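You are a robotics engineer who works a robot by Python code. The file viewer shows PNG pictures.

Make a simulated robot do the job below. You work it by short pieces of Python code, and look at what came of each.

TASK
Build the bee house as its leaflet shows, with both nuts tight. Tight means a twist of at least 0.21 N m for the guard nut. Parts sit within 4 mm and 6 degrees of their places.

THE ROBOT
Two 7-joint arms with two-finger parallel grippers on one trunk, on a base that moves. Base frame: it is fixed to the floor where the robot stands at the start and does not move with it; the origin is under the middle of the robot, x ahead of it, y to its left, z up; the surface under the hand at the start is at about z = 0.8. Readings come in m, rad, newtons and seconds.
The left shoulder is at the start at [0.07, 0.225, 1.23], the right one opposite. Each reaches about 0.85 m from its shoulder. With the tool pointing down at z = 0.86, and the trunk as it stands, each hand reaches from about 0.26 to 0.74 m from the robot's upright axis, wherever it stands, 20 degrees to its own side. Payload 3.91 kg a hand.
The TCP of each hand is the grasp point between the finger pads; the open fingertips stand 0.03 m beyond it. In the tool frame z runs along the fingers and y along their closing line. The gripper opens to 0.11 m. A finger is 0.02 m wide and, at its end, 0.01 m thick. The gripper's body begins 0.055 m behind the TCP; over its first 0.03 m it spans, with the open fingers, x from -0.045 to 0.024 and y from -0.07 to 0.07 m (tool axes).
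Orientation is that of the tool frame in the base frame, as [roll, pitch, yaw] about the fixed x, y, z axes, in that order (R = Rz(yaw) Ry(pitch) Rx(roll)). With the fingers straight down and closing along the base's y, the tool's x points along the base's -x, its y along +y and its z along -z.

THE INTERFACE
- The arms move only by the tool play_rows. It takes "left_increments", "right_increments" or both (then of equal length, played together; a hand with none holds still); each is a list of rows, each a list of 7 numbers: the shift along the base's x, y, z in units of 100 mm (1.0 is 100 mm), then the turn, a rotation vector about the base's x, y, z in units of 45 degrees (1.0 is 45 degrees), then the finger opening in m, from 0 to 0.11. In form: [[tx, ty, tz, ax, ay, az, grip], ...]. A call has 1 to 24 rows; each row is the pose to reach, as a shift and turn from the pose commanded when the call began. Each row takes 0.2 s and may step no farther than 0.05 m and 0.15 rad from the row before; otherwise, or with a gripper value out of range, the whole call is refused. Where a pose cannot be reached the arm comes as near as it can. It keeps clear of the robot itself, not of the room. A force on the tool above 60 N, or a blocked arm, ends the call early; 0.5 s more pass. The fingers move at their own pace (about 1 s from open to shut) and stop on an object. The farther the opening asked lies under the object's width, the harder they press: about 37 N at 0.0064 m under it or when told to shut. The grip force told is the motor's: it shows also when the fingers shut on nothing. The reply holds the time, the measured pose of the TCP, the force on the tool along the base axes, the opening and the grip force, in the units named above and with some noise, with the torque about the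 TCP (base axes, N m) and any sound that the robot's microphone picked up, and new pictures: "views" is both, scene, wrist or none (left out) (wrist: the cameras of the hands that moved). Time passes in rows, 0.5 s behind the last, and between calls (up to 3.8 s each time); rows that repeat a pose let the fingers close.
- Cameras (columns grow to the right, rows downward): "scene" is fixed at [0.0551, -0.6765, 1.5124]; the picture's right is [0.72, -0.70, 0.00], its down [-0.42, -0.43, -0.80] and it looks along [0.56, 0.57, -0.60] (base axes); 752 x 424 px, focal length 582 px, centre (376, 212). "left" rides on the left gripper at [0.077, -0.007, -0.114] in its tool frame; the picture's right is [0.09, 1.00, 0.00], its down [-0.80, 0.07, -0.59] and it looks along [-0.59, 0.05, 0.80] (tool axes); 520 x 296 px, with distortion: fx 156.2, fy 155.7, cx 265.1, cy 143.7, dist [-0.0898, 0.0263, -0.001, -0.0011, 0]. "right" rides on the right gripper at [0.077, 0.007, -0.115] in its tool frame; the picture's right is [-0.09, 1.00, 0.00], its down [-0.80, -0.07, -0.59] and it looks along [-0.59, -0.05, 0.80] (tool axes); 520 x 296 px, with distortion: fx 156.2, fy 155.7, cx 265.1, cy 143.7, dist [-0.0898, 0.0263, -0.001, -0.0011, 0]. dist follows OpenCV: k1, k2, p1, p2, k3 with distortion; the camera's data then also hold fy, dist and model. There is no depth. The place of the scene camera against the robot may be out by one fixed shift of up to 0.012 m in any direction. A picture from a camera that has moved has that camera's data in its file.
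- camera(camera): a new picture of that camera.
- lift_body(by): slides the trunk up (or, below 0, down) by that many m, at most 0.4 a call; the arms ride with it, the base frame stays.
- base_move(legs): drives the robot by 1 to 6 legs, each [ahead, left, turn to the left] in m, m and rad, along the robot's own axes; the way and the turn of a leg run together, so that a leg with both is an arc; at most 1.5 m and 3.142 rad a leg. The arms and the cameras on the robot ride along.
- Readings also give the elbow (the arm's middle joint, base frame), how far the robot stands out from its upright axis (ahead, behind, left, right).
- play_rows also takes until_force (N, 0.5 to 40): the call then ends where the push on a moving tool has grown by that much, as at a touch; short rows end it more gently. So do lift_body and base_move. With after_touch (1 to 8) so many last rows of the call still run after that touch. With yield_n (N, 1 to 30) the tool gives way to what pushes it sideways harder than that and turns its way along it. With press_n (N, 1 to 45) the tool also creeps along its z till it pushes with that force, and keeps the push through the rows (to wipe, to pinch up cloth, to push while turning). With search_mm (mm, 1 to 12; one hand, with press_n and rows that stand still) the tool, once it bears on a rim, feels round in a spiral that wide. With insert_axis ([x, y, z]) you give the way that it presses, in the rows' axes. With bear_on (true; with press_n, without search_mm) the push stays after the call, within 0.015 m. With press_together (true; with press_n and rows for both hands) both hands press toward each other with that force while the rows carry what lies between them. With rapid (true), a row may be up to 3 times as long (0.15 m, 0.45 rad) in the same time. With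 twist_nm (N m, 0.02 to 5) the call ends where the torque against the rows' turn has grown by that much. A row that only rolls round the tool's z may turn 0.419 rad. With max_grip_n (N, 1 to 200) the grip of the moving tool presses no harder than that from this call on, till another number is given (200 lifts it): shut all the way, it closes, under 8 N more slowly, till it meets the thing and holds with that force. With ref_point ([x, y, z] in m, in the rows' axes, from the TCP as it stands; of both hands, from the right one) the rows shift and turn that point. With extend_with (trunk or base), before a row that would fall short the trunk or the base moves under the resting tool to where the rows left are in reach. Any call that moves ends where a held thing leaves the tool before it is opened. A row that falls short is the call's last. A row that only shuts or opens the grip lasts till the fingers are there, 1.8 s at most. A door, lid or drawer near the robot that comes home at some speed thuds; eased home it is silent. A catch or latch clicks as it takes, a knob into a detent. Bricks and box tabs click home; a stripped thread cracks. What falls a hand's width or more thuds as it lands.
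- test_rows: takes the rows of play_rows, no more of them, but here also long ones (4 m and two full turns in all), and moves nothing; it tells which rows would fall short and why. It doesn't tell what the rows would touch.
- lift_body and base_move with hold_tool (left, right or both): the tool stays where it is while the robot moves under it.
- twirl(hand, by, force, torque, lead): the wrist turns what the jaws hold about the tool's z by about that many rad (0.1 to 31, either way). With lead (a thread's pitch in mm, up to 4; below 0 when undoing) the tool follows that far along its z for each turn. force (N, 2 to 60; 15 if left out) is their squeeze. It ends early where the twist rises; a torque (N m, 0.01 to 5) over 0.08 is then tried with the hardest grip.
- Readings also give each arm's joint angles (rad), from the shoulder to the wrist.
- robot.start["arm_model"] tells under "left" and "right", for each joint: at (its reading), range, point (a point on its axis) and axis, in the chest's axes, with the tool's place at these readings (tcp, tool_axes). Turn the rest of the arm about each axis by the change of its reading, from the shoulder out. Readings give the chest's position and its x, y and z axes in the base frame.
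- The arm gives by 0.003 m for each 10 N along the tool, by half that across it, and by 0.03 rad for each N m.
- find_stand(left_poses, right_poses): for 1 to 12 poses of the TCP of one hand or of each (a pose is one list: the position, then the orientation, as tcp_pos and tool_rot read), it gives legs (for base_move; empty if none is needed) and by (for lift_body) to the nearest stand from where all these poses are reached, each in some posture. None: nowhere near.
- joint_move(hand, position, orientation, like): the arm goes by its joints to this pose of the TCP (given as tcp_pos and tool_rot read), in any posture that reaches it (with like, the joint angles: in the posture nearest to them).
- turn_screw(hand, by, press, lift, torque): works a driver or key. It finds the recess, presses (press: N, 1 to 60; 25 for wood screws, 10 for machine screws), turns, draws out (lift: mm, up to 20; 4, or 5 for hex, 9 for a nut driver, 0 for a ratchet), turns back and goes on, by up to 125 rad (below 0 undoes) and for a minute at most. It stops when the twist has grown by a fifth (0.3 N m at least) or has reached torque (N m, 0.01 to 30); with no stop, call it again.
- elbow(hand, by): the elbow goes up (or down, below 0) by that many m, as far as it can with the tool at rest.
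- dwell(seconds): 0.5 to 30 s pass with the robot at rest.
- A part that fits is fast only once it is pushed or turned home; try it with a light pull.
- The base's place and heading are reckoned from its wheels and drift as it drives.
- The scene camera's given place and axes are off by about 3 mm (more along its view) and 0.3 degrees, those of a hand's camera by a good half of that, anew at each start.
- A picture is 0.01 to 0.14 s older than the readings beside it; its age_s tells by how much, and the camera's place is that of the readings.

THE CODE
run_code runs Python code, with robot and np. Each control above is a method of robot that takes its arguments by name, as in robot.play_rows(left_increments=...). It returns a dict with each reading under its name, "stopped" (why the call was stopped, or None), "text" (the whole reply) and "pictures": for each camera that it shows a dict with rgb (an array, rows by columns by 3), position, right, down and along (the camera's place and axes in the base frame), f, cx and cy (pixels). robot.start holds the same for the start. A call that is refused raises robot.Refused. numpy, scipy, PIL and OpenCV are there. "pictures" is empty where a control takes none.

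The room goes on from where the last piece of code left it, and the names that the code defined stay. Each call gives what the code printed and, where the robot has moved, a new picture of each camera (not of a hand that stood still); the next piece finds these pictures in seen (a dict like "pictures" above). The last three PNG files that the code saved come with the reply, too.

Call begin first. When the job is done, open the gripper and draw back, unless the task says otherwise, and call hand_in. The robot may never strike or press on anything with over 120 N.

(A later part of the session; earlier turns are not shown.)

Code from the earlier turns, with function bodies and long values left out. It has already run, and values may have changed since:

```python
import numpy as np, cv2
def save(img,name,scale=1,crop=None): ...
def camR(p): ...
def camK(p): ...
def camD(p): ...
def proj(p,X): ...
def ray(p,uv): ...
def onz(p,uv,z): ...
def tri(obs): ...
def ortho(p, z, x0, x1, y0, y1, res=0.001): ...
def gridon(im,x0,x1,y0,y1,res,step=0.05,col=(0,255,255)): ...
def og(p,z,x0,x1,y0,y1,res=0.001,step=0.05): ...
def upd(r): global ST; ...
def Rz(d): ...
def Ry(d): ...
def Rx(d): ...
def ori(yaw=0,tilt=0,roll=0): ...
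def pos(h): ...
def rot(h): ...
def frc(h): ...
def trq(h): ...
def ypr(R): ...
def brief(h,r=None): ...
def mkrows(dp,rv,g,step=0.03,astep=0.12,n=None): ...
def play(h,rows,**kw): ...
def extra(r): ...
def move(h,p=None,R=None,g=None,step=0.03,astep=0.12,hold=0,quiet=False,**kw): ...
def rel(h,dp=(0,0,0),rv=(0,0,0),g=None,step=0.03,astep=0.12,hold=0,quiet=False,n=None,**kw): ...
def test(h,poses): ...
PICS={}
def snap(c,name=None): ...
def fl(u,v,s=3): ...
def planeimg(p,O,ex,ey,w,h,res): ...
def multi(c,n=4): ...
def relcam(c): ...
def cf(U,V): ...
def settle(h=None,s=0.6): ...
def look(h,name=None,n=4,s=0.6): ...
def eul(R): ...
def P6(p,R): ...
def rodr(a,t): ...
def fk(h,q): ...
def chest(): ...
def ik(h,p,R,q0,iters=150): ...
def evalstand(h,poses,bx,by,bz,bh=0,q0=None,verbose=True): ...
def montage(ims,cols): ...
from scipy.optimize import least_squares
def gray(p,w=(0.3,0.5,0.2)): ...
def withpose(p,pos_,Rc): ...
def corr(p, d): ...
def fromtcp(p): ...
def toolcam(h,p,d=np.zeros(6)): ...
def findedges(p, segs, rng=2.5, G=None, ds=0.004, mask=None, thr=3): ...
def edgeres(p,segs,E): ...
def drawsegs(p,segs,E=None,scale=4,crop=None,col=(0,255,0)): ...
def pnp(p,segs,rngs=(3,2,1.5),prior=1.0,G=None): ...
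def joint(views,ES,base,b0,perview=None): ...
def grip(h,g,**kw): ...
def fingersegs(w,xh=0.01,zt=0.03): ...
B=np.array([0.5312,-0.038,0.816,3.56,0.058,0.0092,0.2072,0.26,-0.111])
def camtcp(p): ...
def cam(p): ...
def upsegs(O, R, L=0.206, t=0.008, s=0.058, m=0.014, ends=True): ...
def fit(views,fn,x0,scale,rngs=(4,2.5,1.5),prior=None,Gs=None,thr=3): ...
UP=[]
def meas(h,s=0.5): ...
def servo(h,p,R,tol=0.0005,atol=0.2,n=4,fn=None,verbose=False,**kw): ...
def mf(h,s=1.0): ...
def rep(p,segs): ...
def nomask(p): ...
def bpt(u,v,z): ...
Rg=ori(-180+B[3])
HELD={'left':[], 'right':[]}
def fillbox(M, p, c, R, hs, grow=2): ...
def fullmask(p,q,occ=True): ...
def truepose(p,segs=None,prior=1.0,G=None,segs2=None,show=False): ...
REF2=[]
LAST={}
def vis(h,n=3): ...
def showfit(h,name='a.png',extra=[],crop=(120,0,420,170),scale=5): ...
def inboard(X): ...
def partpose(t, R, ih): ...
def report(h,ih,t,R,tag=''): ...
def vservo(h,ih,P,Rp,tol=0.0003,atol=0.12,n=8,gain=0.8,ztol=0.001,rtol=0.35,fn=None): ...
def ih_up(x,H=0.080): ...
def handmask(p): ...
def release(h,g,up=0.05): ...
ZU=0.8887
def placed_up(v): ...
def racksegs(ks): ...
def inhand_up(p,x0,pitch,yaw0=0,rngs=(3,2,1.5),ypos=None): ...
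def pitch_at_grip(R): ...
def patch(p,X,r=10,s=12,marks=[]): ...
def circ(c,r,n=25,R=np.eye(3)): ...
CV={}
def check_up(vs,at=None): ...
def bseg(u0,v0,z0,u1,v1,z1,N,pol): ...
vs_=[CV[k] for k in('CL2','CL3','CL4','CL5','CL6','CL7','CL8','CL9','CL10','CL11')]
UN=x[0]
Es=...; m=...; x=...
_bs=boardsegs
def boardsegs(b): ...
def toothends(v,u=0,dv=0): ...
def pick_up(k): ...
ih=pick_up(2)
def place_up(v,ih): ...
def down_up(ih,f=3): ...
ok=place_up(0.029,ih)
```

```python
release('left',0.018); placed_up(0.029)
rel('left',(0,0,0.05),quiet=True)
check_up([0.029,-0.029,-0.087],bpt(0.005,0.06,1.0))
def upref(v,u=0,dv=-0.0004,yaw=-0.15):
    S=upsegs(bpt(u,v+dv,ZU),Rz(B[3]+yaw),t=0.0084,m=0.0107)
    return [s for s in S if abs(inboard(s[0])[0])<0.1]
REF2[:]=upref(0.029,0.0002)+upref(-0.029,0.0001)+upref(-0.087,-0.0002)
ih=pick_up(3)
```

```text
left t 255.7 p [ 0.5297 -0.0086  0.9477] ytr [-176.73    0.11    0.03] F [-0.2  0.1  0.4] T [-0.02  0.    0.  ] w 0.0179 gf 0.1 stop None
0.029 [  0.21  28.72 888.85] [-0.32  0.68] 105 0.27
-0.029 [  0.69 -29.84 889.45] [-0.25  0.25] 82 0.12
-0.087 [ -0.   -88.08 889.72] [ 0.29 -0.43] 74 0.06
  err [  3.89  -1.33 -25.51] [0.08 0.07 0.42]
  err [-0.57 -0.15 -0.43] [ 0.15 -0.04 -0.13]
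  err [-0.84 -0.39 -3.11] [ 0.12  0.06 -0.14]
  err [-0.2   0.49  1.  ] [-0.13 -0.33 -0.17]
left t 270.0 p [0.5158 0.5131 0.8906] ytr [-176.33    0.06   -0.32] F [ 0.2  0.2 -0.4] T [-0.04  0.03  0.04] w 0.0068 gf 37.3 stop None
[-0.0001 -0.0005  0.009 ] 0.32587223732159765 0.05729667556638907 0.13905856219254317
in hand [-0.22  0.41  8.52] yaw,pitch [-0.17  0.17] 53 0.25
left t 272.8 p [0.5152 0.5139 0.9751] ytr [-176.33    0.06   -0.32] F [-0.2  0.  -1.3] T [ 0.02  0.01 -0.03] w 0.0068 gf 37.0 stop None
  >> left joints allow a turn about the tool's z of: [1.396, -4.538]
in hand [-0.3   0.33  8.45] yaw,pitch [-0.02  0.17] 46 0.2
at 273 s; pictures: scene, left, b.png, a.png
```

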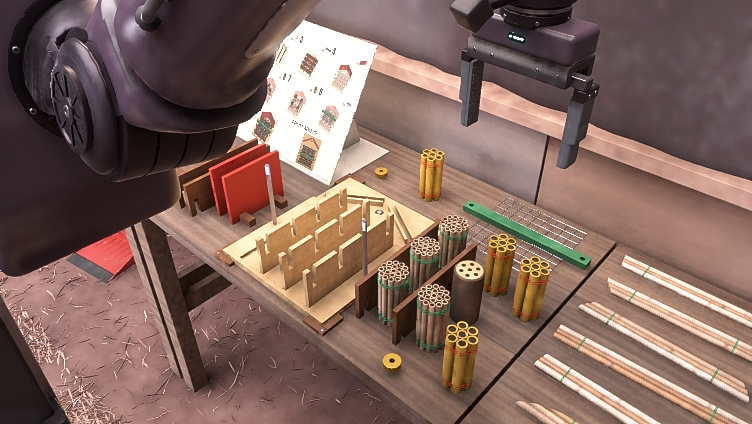

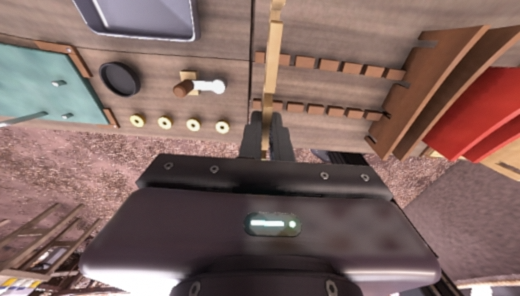

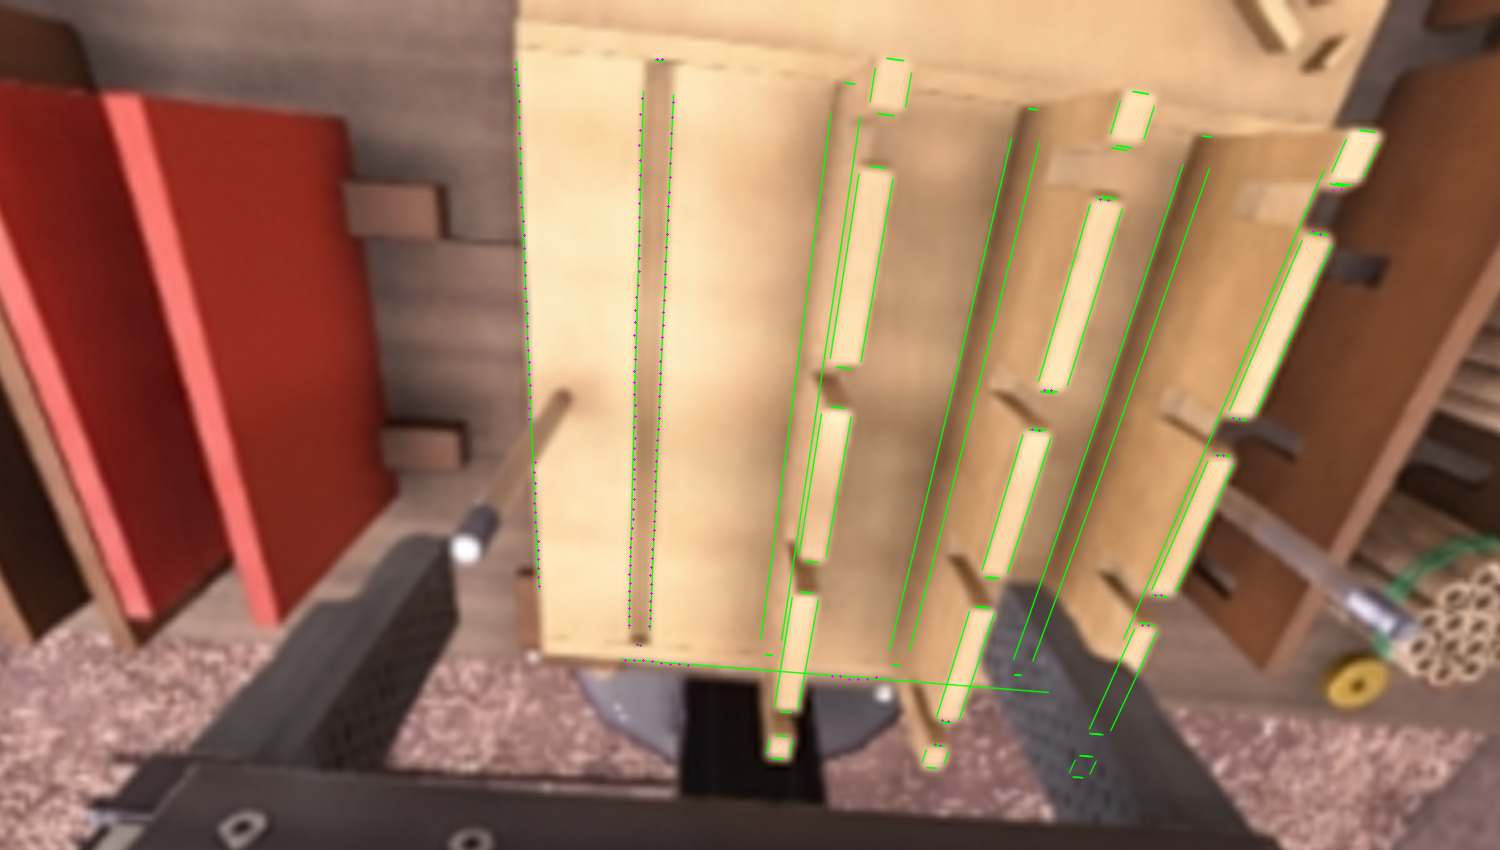

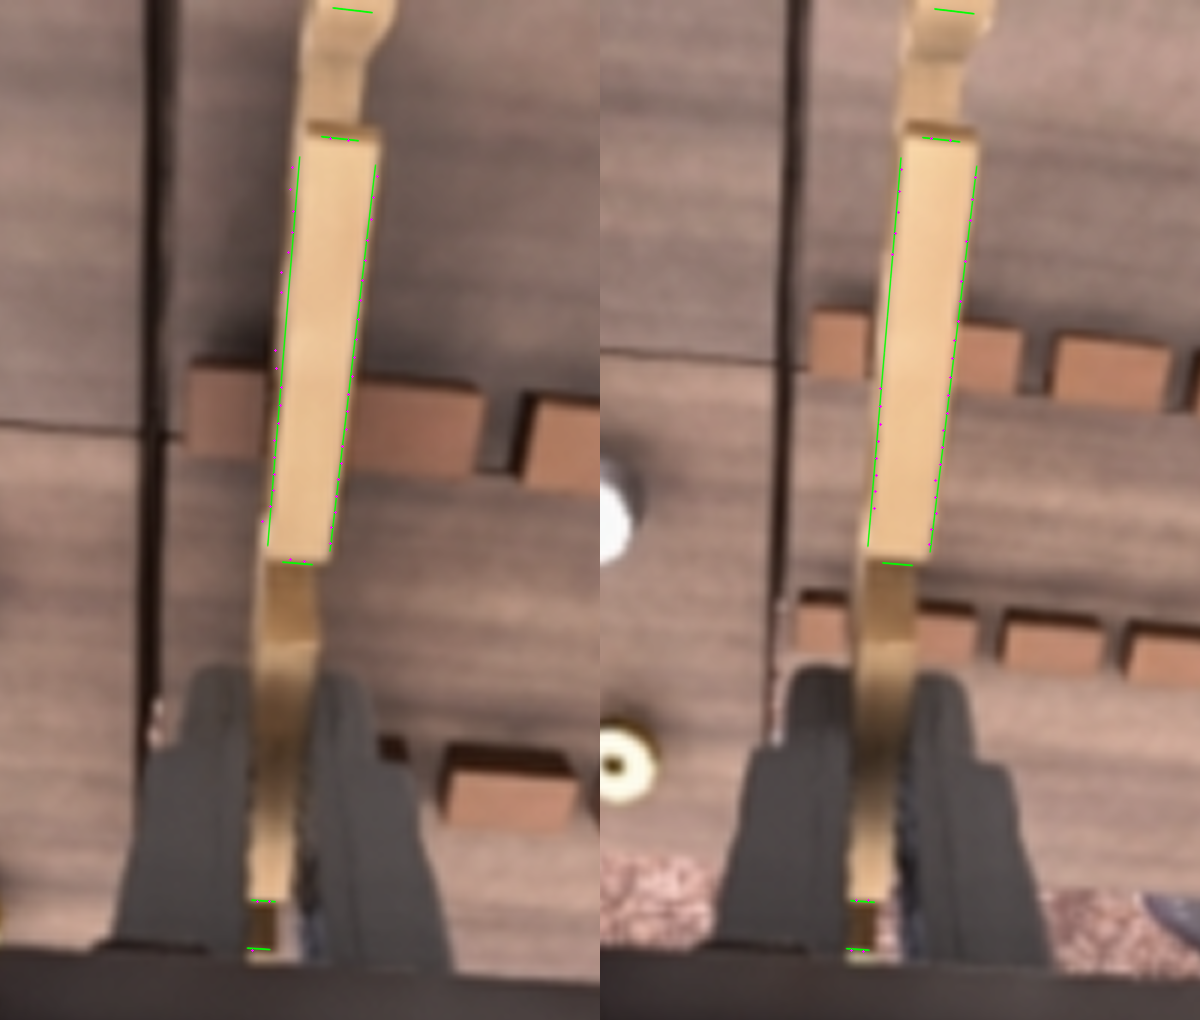

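```python
move('left',[0.52,0.42,0.995],Rg,quiet=True)
ok=place_up(0.087,ih); print(ok)
```

```text
err [  0.44  -0.29 -25.96] [-0.25  0.14  0.03]
  err [1.74 1.07 0.18] [ 0.06 -0.14 -0.08]
  err [-0.06  0.16 -0.33] [ 0.13 -0.19 -0.04]
  err [ -0.15   0.06 -11.18] [ 0.01 -0.16 -0.07]
  err [-0.39 -1.2   1.28] [-0.02  0.45 -0.05]
  err [ 0.85 -0.47  0.11] [-0.05 -0.12 -0.12]
  err [-0.25  0.15 -0.22] [-0.09 -0.16 -0.07]
stopped
[-0.56  0.21 -0.29] [ 0.02  0.04 -0.03]
 part uvz [  0.62  87.47 813.72] rot [-0.02  0.2   0.08]
False
at 296 s; pictures: scene, left, a.png
```

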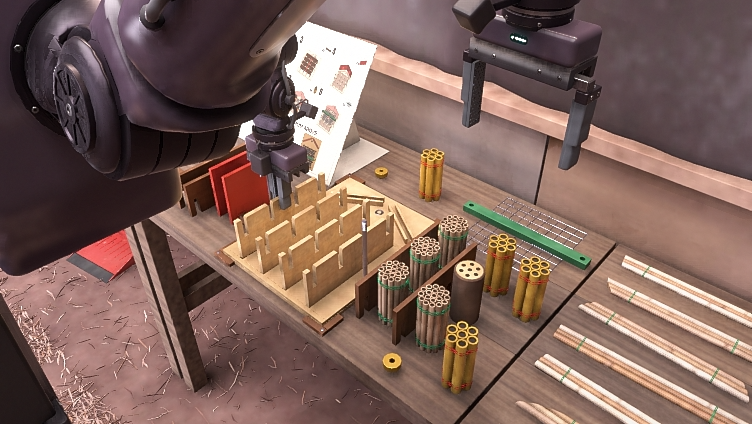

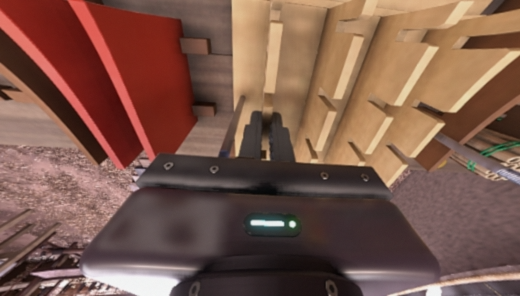

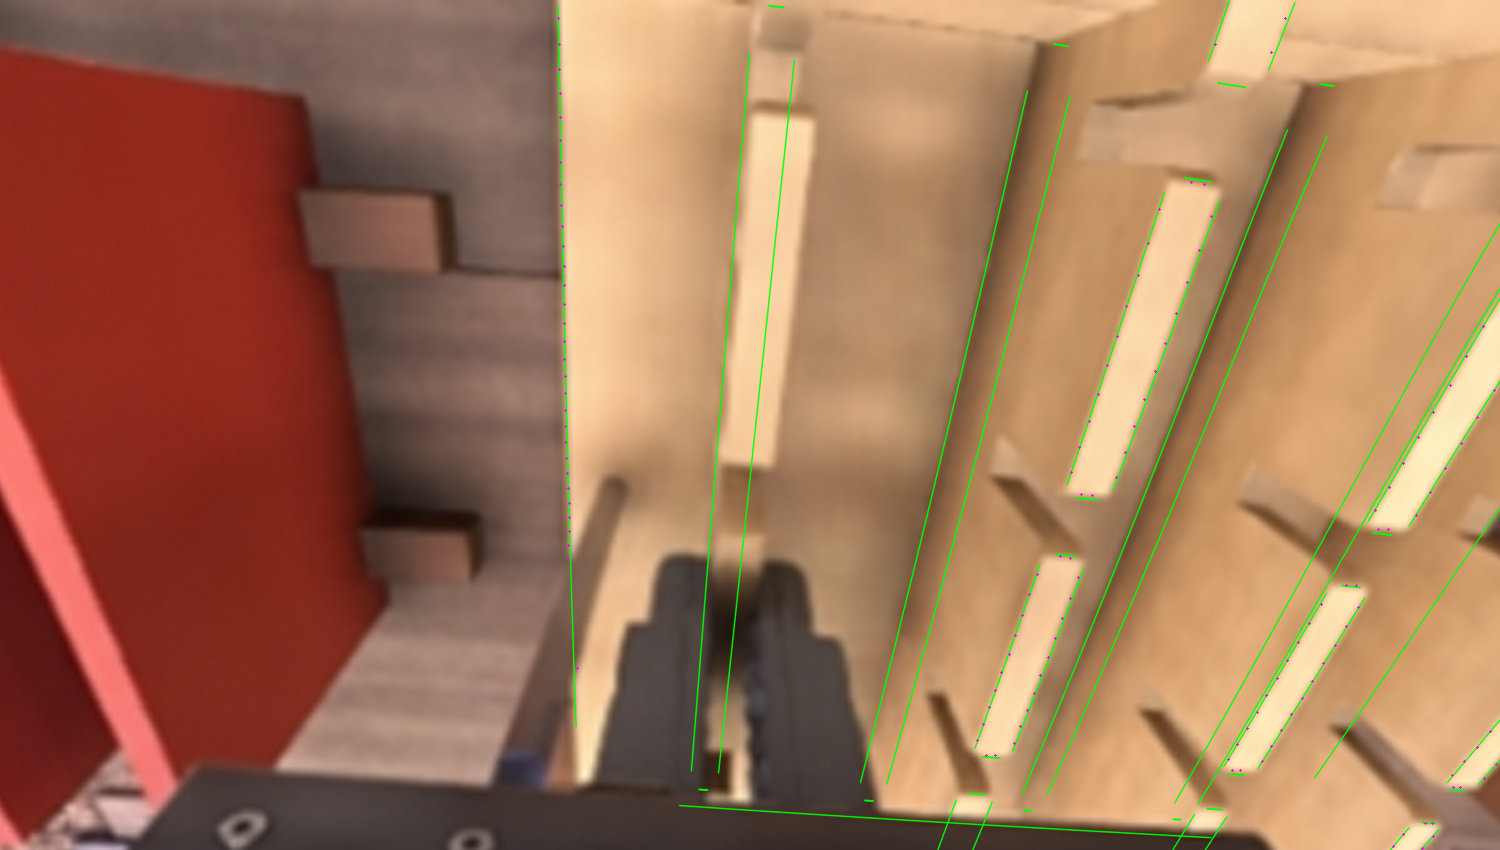

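```python
rel('left',(-0.0008,-0.0008,0.0005),quiet=True); report('left',ih,*vis('left'))
print(down_up(ih))
```

```text
part uvz [  0.37  86.84 814.1 ] rot [-0.06  0.24  0.09]
stopped
[-0.12  0.5  -0.56] [-0.01 -0.02 -0.04]
 part uvz [ -0.35  86.48 808.3 ] rot [0.02 0.12 0.16]
True
at 301 s; pictures: scene, left, a.png
```

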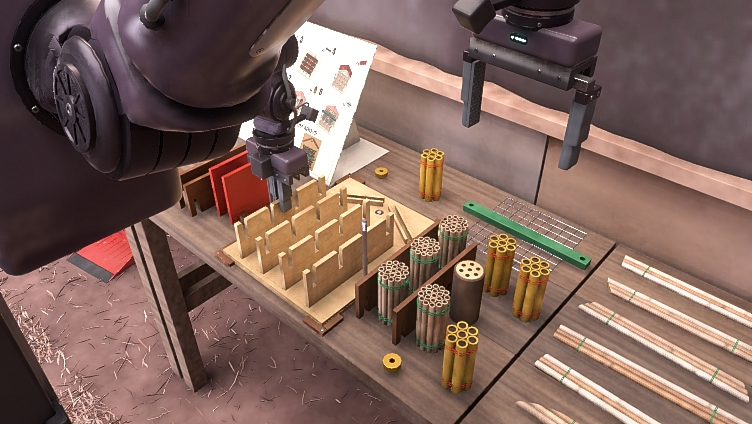

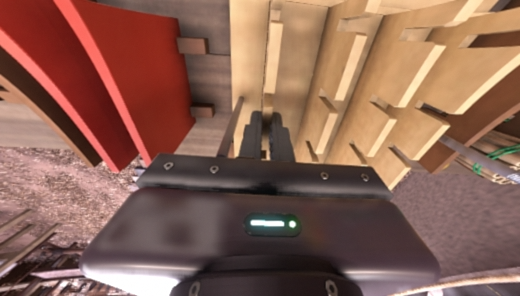

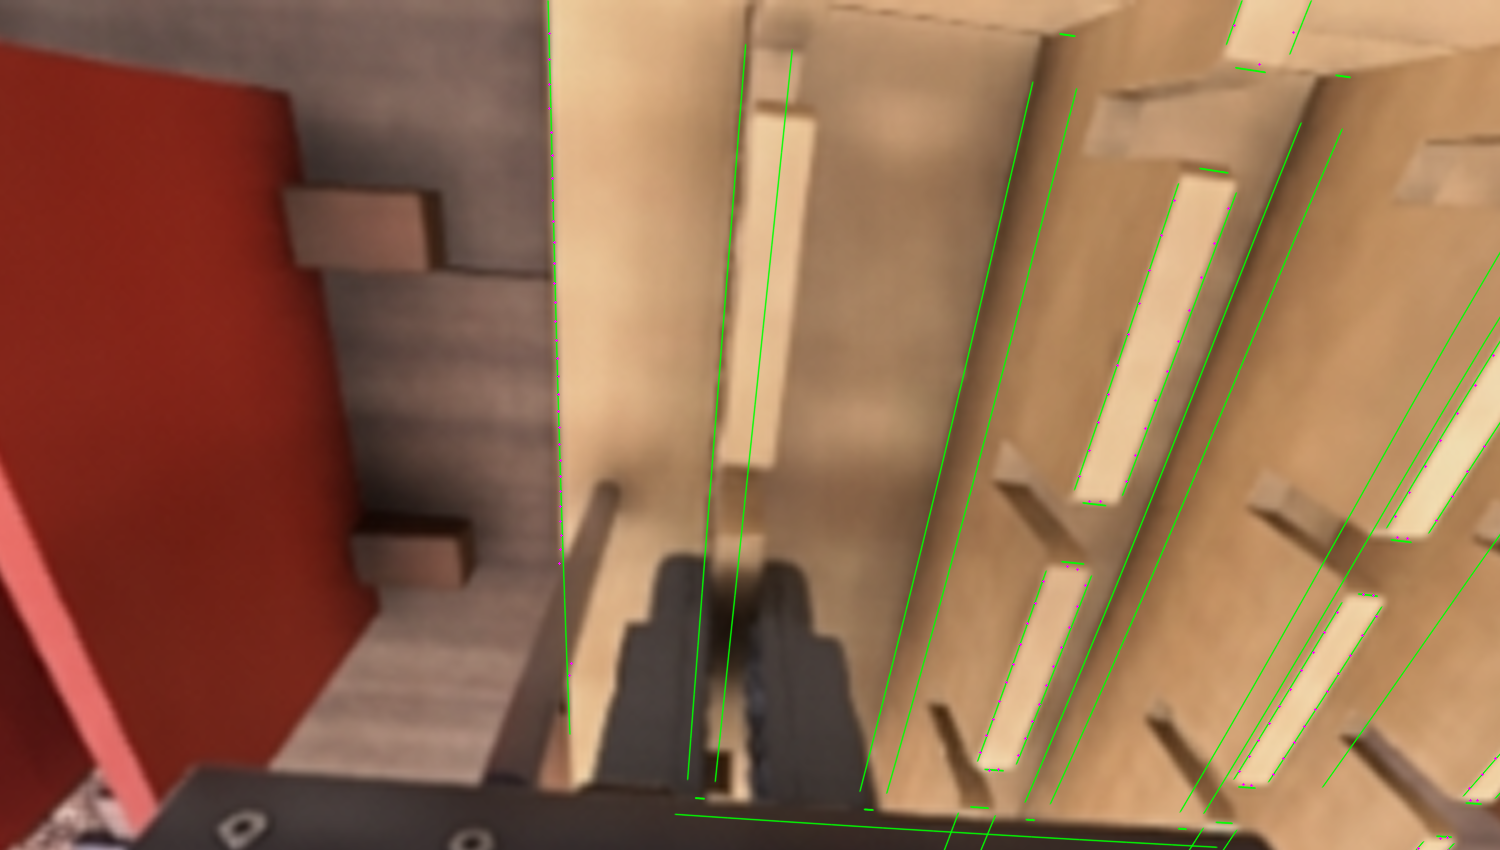

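```python
release('left',0.016); placed_up(0.087)
rel('left',(0,0,0.05),quiet=True)
check_up([0.087,0.029,-0.029,-0.087],bpt(0.005,0.01,1.0))
REF2[:]=upref(0.087,-0.0002)+upref(0.029,0.0002)+upref(-0.029,0.0001)+upref(-0.087,-0.0002)
move('left',[0.545,0.26,0.985],Rg,quiet=True); p=look('left','S0')
move('left',[0.545,0.37,0.97],Rg,quiet=True); p=look('left','S1')
save(montage([og(cam(PICS[k]),0.873,0.40,0.66,0.12,0.32,0.0004,0.02) for k in('U0','S0','S1')],3),'a.png')
q=cam(PICS['S1']); ex=Rz(3.45)[:,0]
save(planeimg(q,np.array([0.53,0.279,0.89])-ex*0.13,ex,np.array([0,0,-1.]),0.26,0.10,0.0002),'c.png')
```

```text
left t 304.5 p [0.5266 0.0479 0.9468] ytr [-176.45    0.29    0.03] F [-0.7 -0.2  0.7] T [ 0.02  0.01 -0.01] w 0.016 gf 0.0 stop None
0.087 [  0.04  86.35 889.27] [-0.18 -0.06] 89 0.2
0.029 [ -0.08  28.75 888.13] [-0.08  0.5 ] 108 0.19
-0.029 [  0.22 -29.59 887.74] [-0.25  0.3 ] 108 0.19
-0.087 [ -0.53 -88.11 888.47] [-0.11 -0.26] 77 0.32
at 315 s; pictures: scene, left, b.png, a.png, c.png
```

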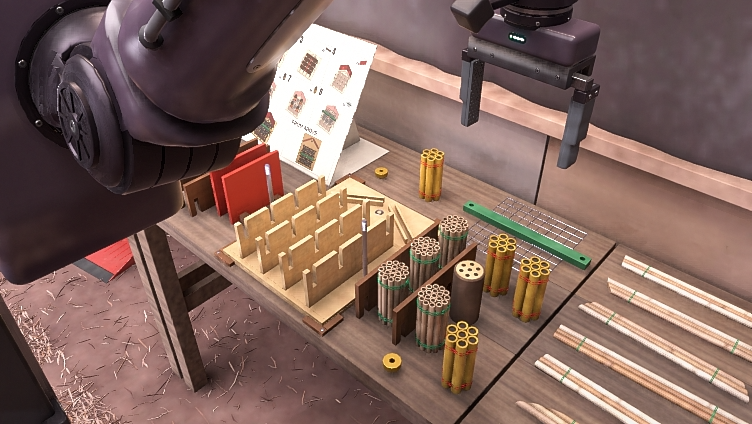

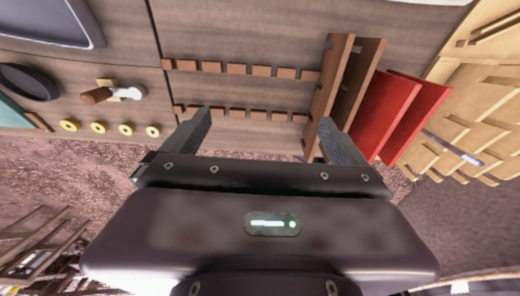

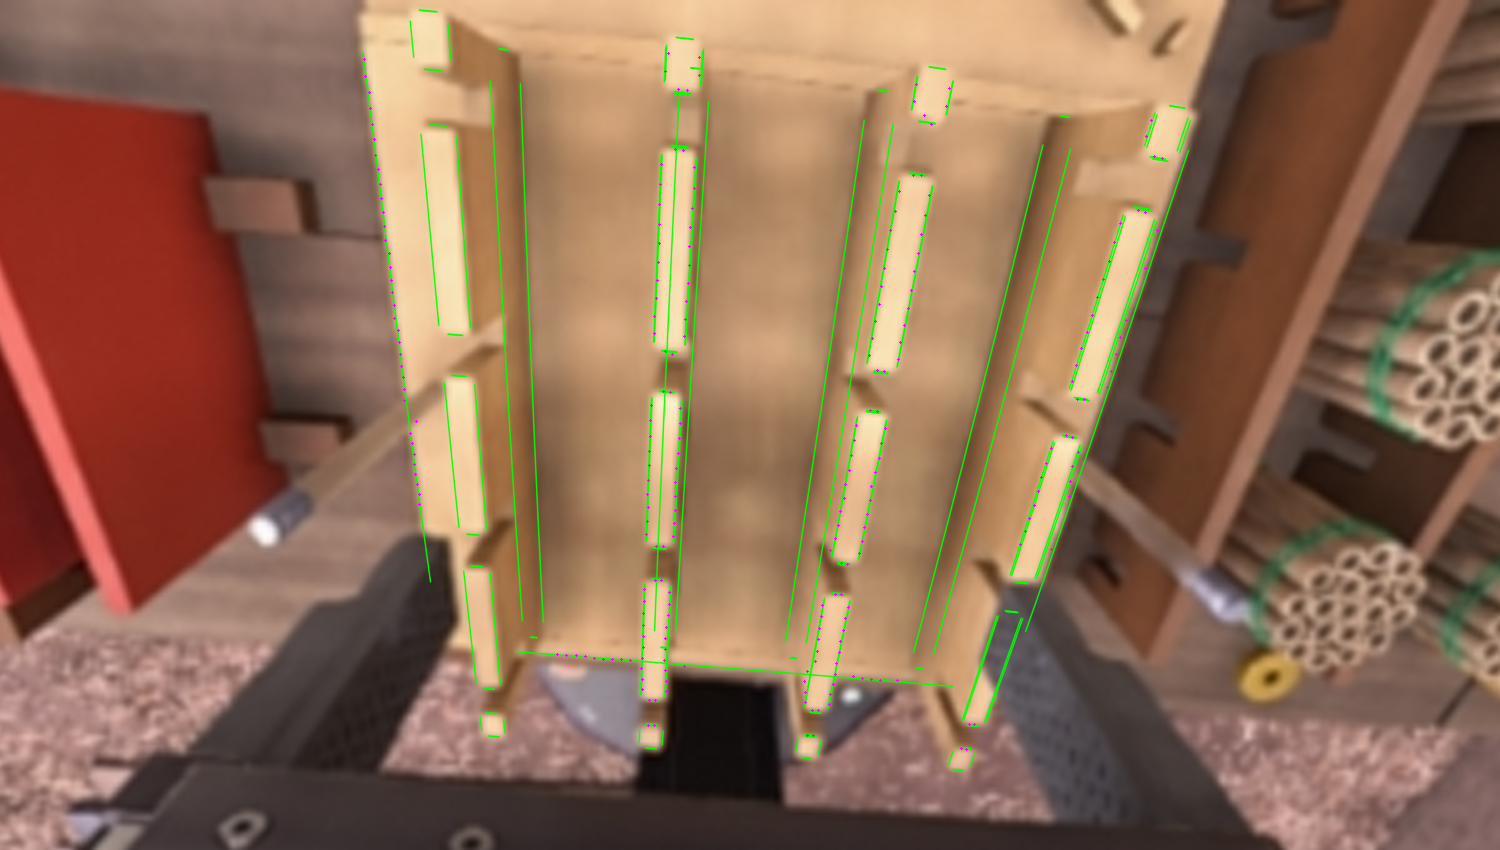

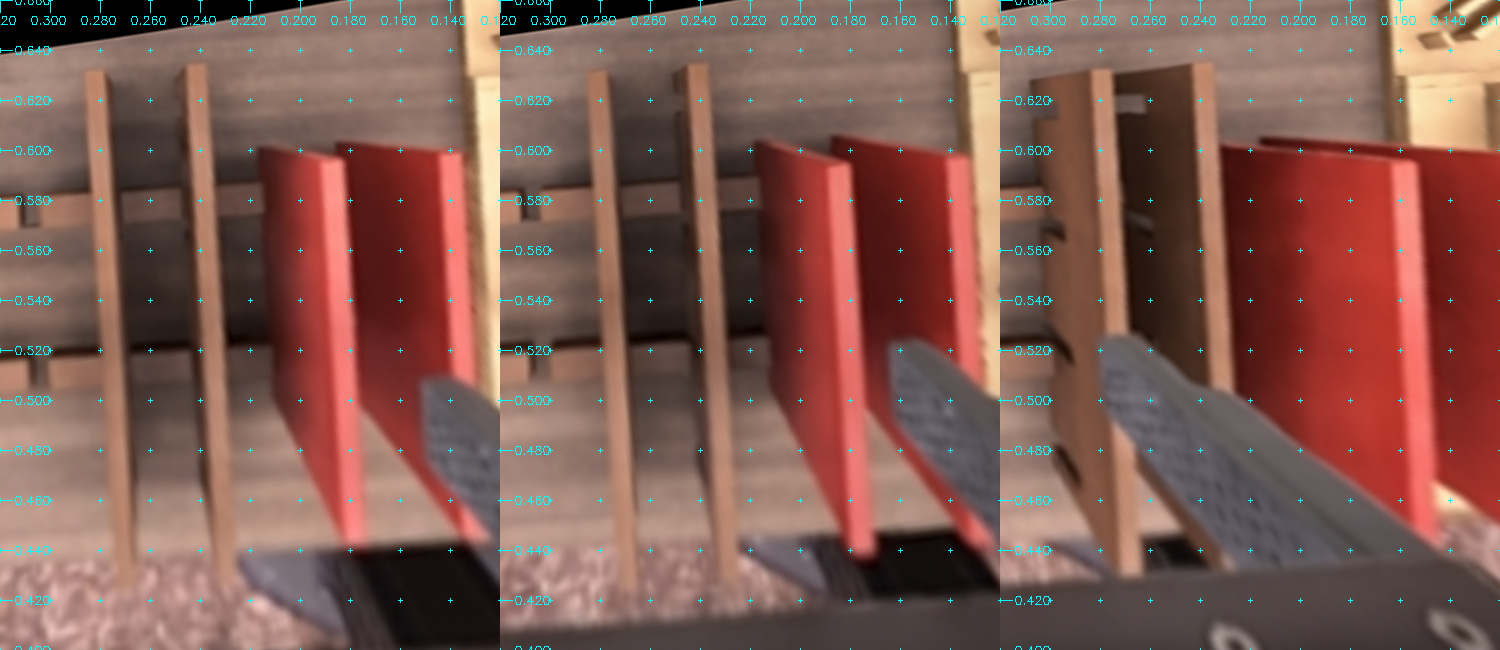

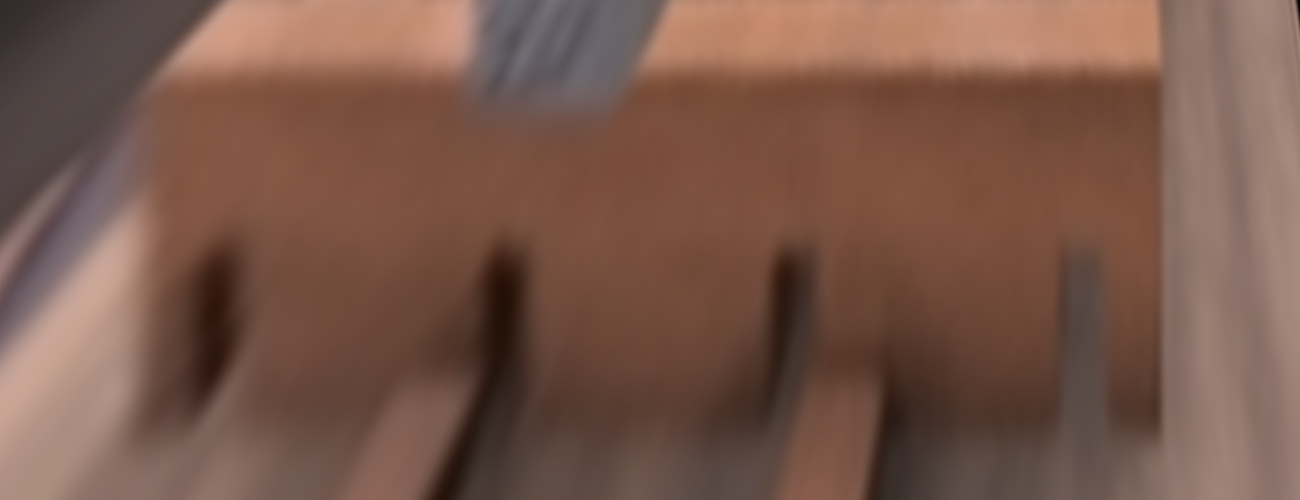

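```python
def topsegs(O,R,L,t=0.008,pol=-1,rep=3):
    f=lambda u,v,d=0:O+R@np.array([u,v,d]); U=R[:,0];Vv=R[:,1]
    S=[(f(-L/2+.003,t/2),f(L/2-.003,t/2),Vv,pol),(f(-L/2+.003,-t/2),f(L/2-.003,-t/2),-Vv,pol)]
    for i in range(rep): S+=[(f(-L/2,-.002),f(-L/2,.002),-U,pol),(f(L/2,-.002),f(L/2,.002),U,pol)]
    return S
RW=(0.8,0.3,-0.1)
vs_=[cam(PICS[k]) for k in('U0','S0','S1','U1')]; Gs=[gray(p,RW) for p in vs_]
RK={}
for nm,x0 in dict(sh2=[0.529,0.2755,0.873,3.45,0.206],sh1=[0.5315,0.2355,0.873,3.45,0.206],red2=[0.534,0.1955,0.911,3.45,0.13],red1=[0.536,0.1555,0.911,3.45,0.13]).items():
    x,Es,m=fit(vs_,lambda x:topsegs(x[:3],Rz(x[3]),x[4],0.0083),x0,[.003,.003,.003,1,.004 if 'red' in nm else 0.0003],Gs=Gs); print(nm,x,[len(e) for e in Es],m); RK[nm]=x
def rksegs(ks): return sum([topsegs(RK[k][:3],Rz(RK[k][3]),RK[k][4],0.0083) for k in ks],[])
save(montage([drawsegs(p,rksegs(RK),None,5,(180,0,480,170)) for p in vs_[1:3]],1),'a.png')
```

```text
sh2 [0.5273 0.2752 0.8762 3.4409 0.2086] [103, 99, 63, 68] 0.30842891214916757
sh1 [0.5294 0.2353 0.8762 3.5928 0.2102] [107, 105, 62, 66] 0.3017120583908883
red2 [0.5342 0.1954 0.9115 3.3777 0.1313] [74, 63, 57, 58] 0.34383225007770246
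red1 [0.5365 0.1566 0.9127 3.3719 0.1295] [38, 32, 64, 39] 0.42537486562886473
at 315 s; pictures: a.png
```

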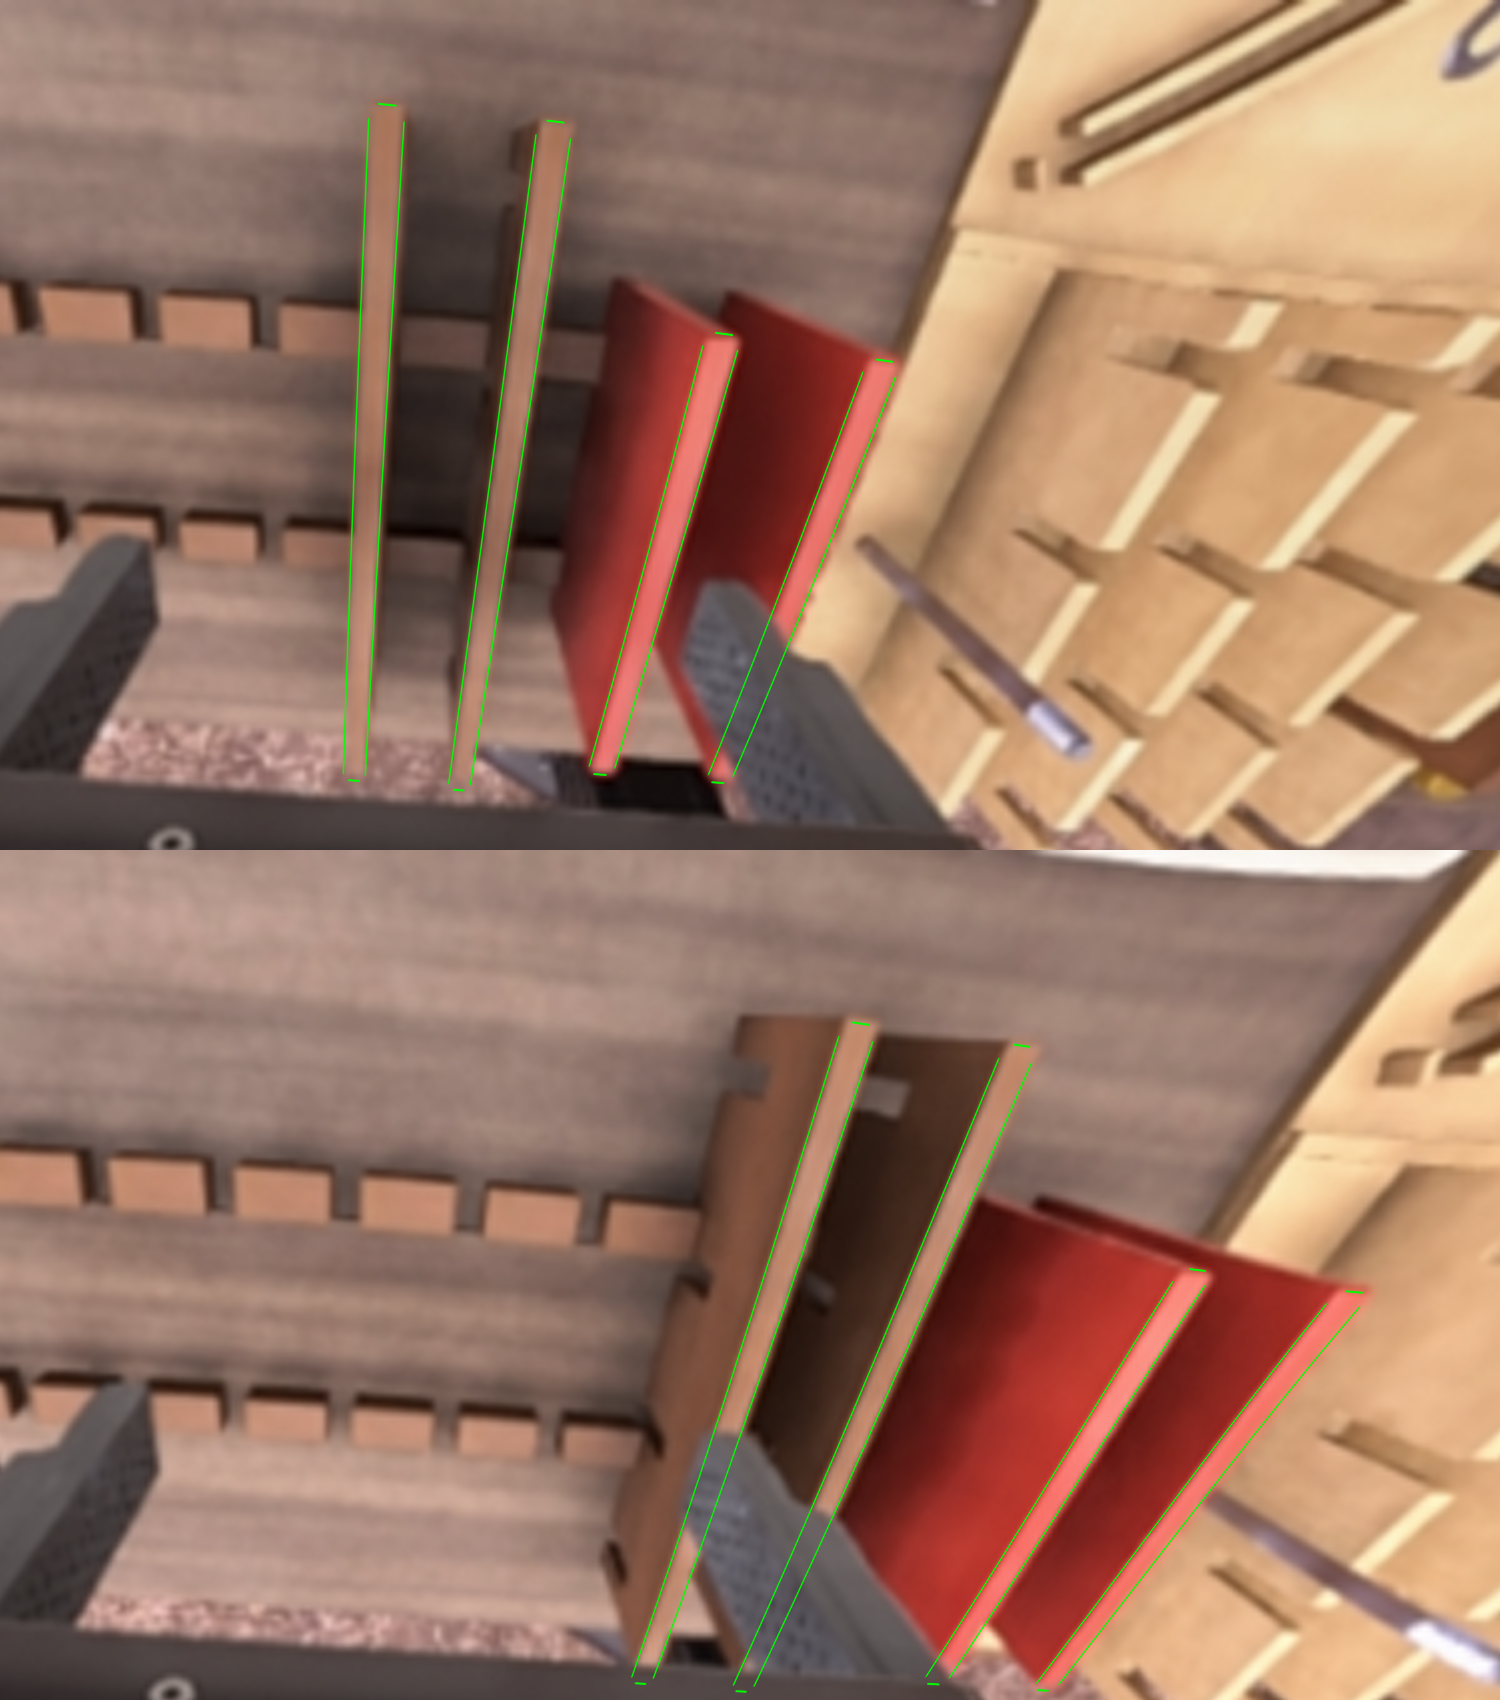

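```python
def fitba(views,fn,x0,scale,rngs=(3,2,1.5),Gs=None,masks=None,fixed=None,sp=0.0007,sr=0.0025,thr=3):
    x0=np.array(x0,float); n=len(x0); nv=len(views); X=np.r_[x0,np.zeros(6*nv)]
    sc_=np.r_[scale,np.tile([sp]*3+[sr]*3,nv)]; X0=X.copy(); fixed=fixed or []
    V=lambda X,i:corr(views[i],X[n+6*i:n+6*i+6])
    for rg in rngs:
        S=fn(X[:n])+fixed
        Es=[findedges(V(X,i),S,rg,G=None if Gs is None else Gs[i],mask=None if masks is None else masks[i],thr=thr) for i in range(nv)]
        def f(X):
            S=fn(X[:n])+fixed; return np.concatenate([edgeres(V(X,i),S,Es[i]) for i in range(nv)]+[0.5*(X-X0)/sc_])
        X=least_squares(f,X,loss='soft_l1',f_scale=0.3,x_scale=sc_).x
    return X[:n],[V(X,i) for i in range(nv)],Es,np.median(np.abs(f(X)[:-len(X)]))
def rackmodel(x,which=('sh2','sh1','red2','red1')):
    O=np.array([x[0],x[1],0]); R=Rz(x[2]); f=lambda u,v,z:O+R@np.array([u,v,0])+[0,0,z]; S=[]
    if 'sh2' in which: S+=topsegs(f(x[9],0,x[3]),R,0.206,0.0083)
    if 'sh1' in which: S+=topsegs(f(x[10],-0.04,x[3]),R,0.206,0.0083)
    if 'red2' in which: S+=topsegs(f(0,-0.08,x[4]),R,x[5],0.0083)
    if 'red1' in which: S+=topsegs(f(0,-0.12,x[4]),R,x[5],0.0083)
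    for k in range(0,6):
        for s in(1,-1):
            v0=0.04*k+0.0045; v1=v0+0.031; ua=s*x[6]-x[7]/2; ub=s*x[6]+x[7]/2; z=x[8]
            S+=[(f(ua,v0+.003,z),f(ua,v1-.003,z),-R[:,0],-1),(f(ub,v0+.003,z),f(ub,v1-.003,z),R[:,0],-1),(f(ua+.003,v0,z),f(ub-.003,v0,z),-R[:,1],-1),(f(ua+.003,v1,z),f(ub-.003,v1,z),R[:,1],-1)]
    return S
move('left',[0.57,0.30,0.96],Rg,g=0.028,quiet=True); p=look('left','S2')
vs_=[cam(PICS[k]) for k in('S0','S1','S2')]; Gs=[gray(p,RW) for p in vs_]
XR,vv,Es,m=fitba(vs_,rackmodel,[0.5289,0.2755,3.45,0.873,0.911,0.13,0.031,0.016,0.816,0,0],[.002,.002,.3,.003,.003,.003,.003,.003,.003,.001,.001],rngs=(4,3,2,1.5),Gs=Gs); print(XR,m)
save(montage([drawsegs(vv[i],rackmodel(XR),Es[i],5,(130,0,430,170)) for i in(1,2)],1),'a.png')
```

```text
[ 0.5294  0.2747  3.407   0.8764  0.9121  0.1302  0.034   0.0264  0.8163 -0.0003 -0.0002] 0.15372272338629706
at 317 s; pictures: scene, left, a.png
```

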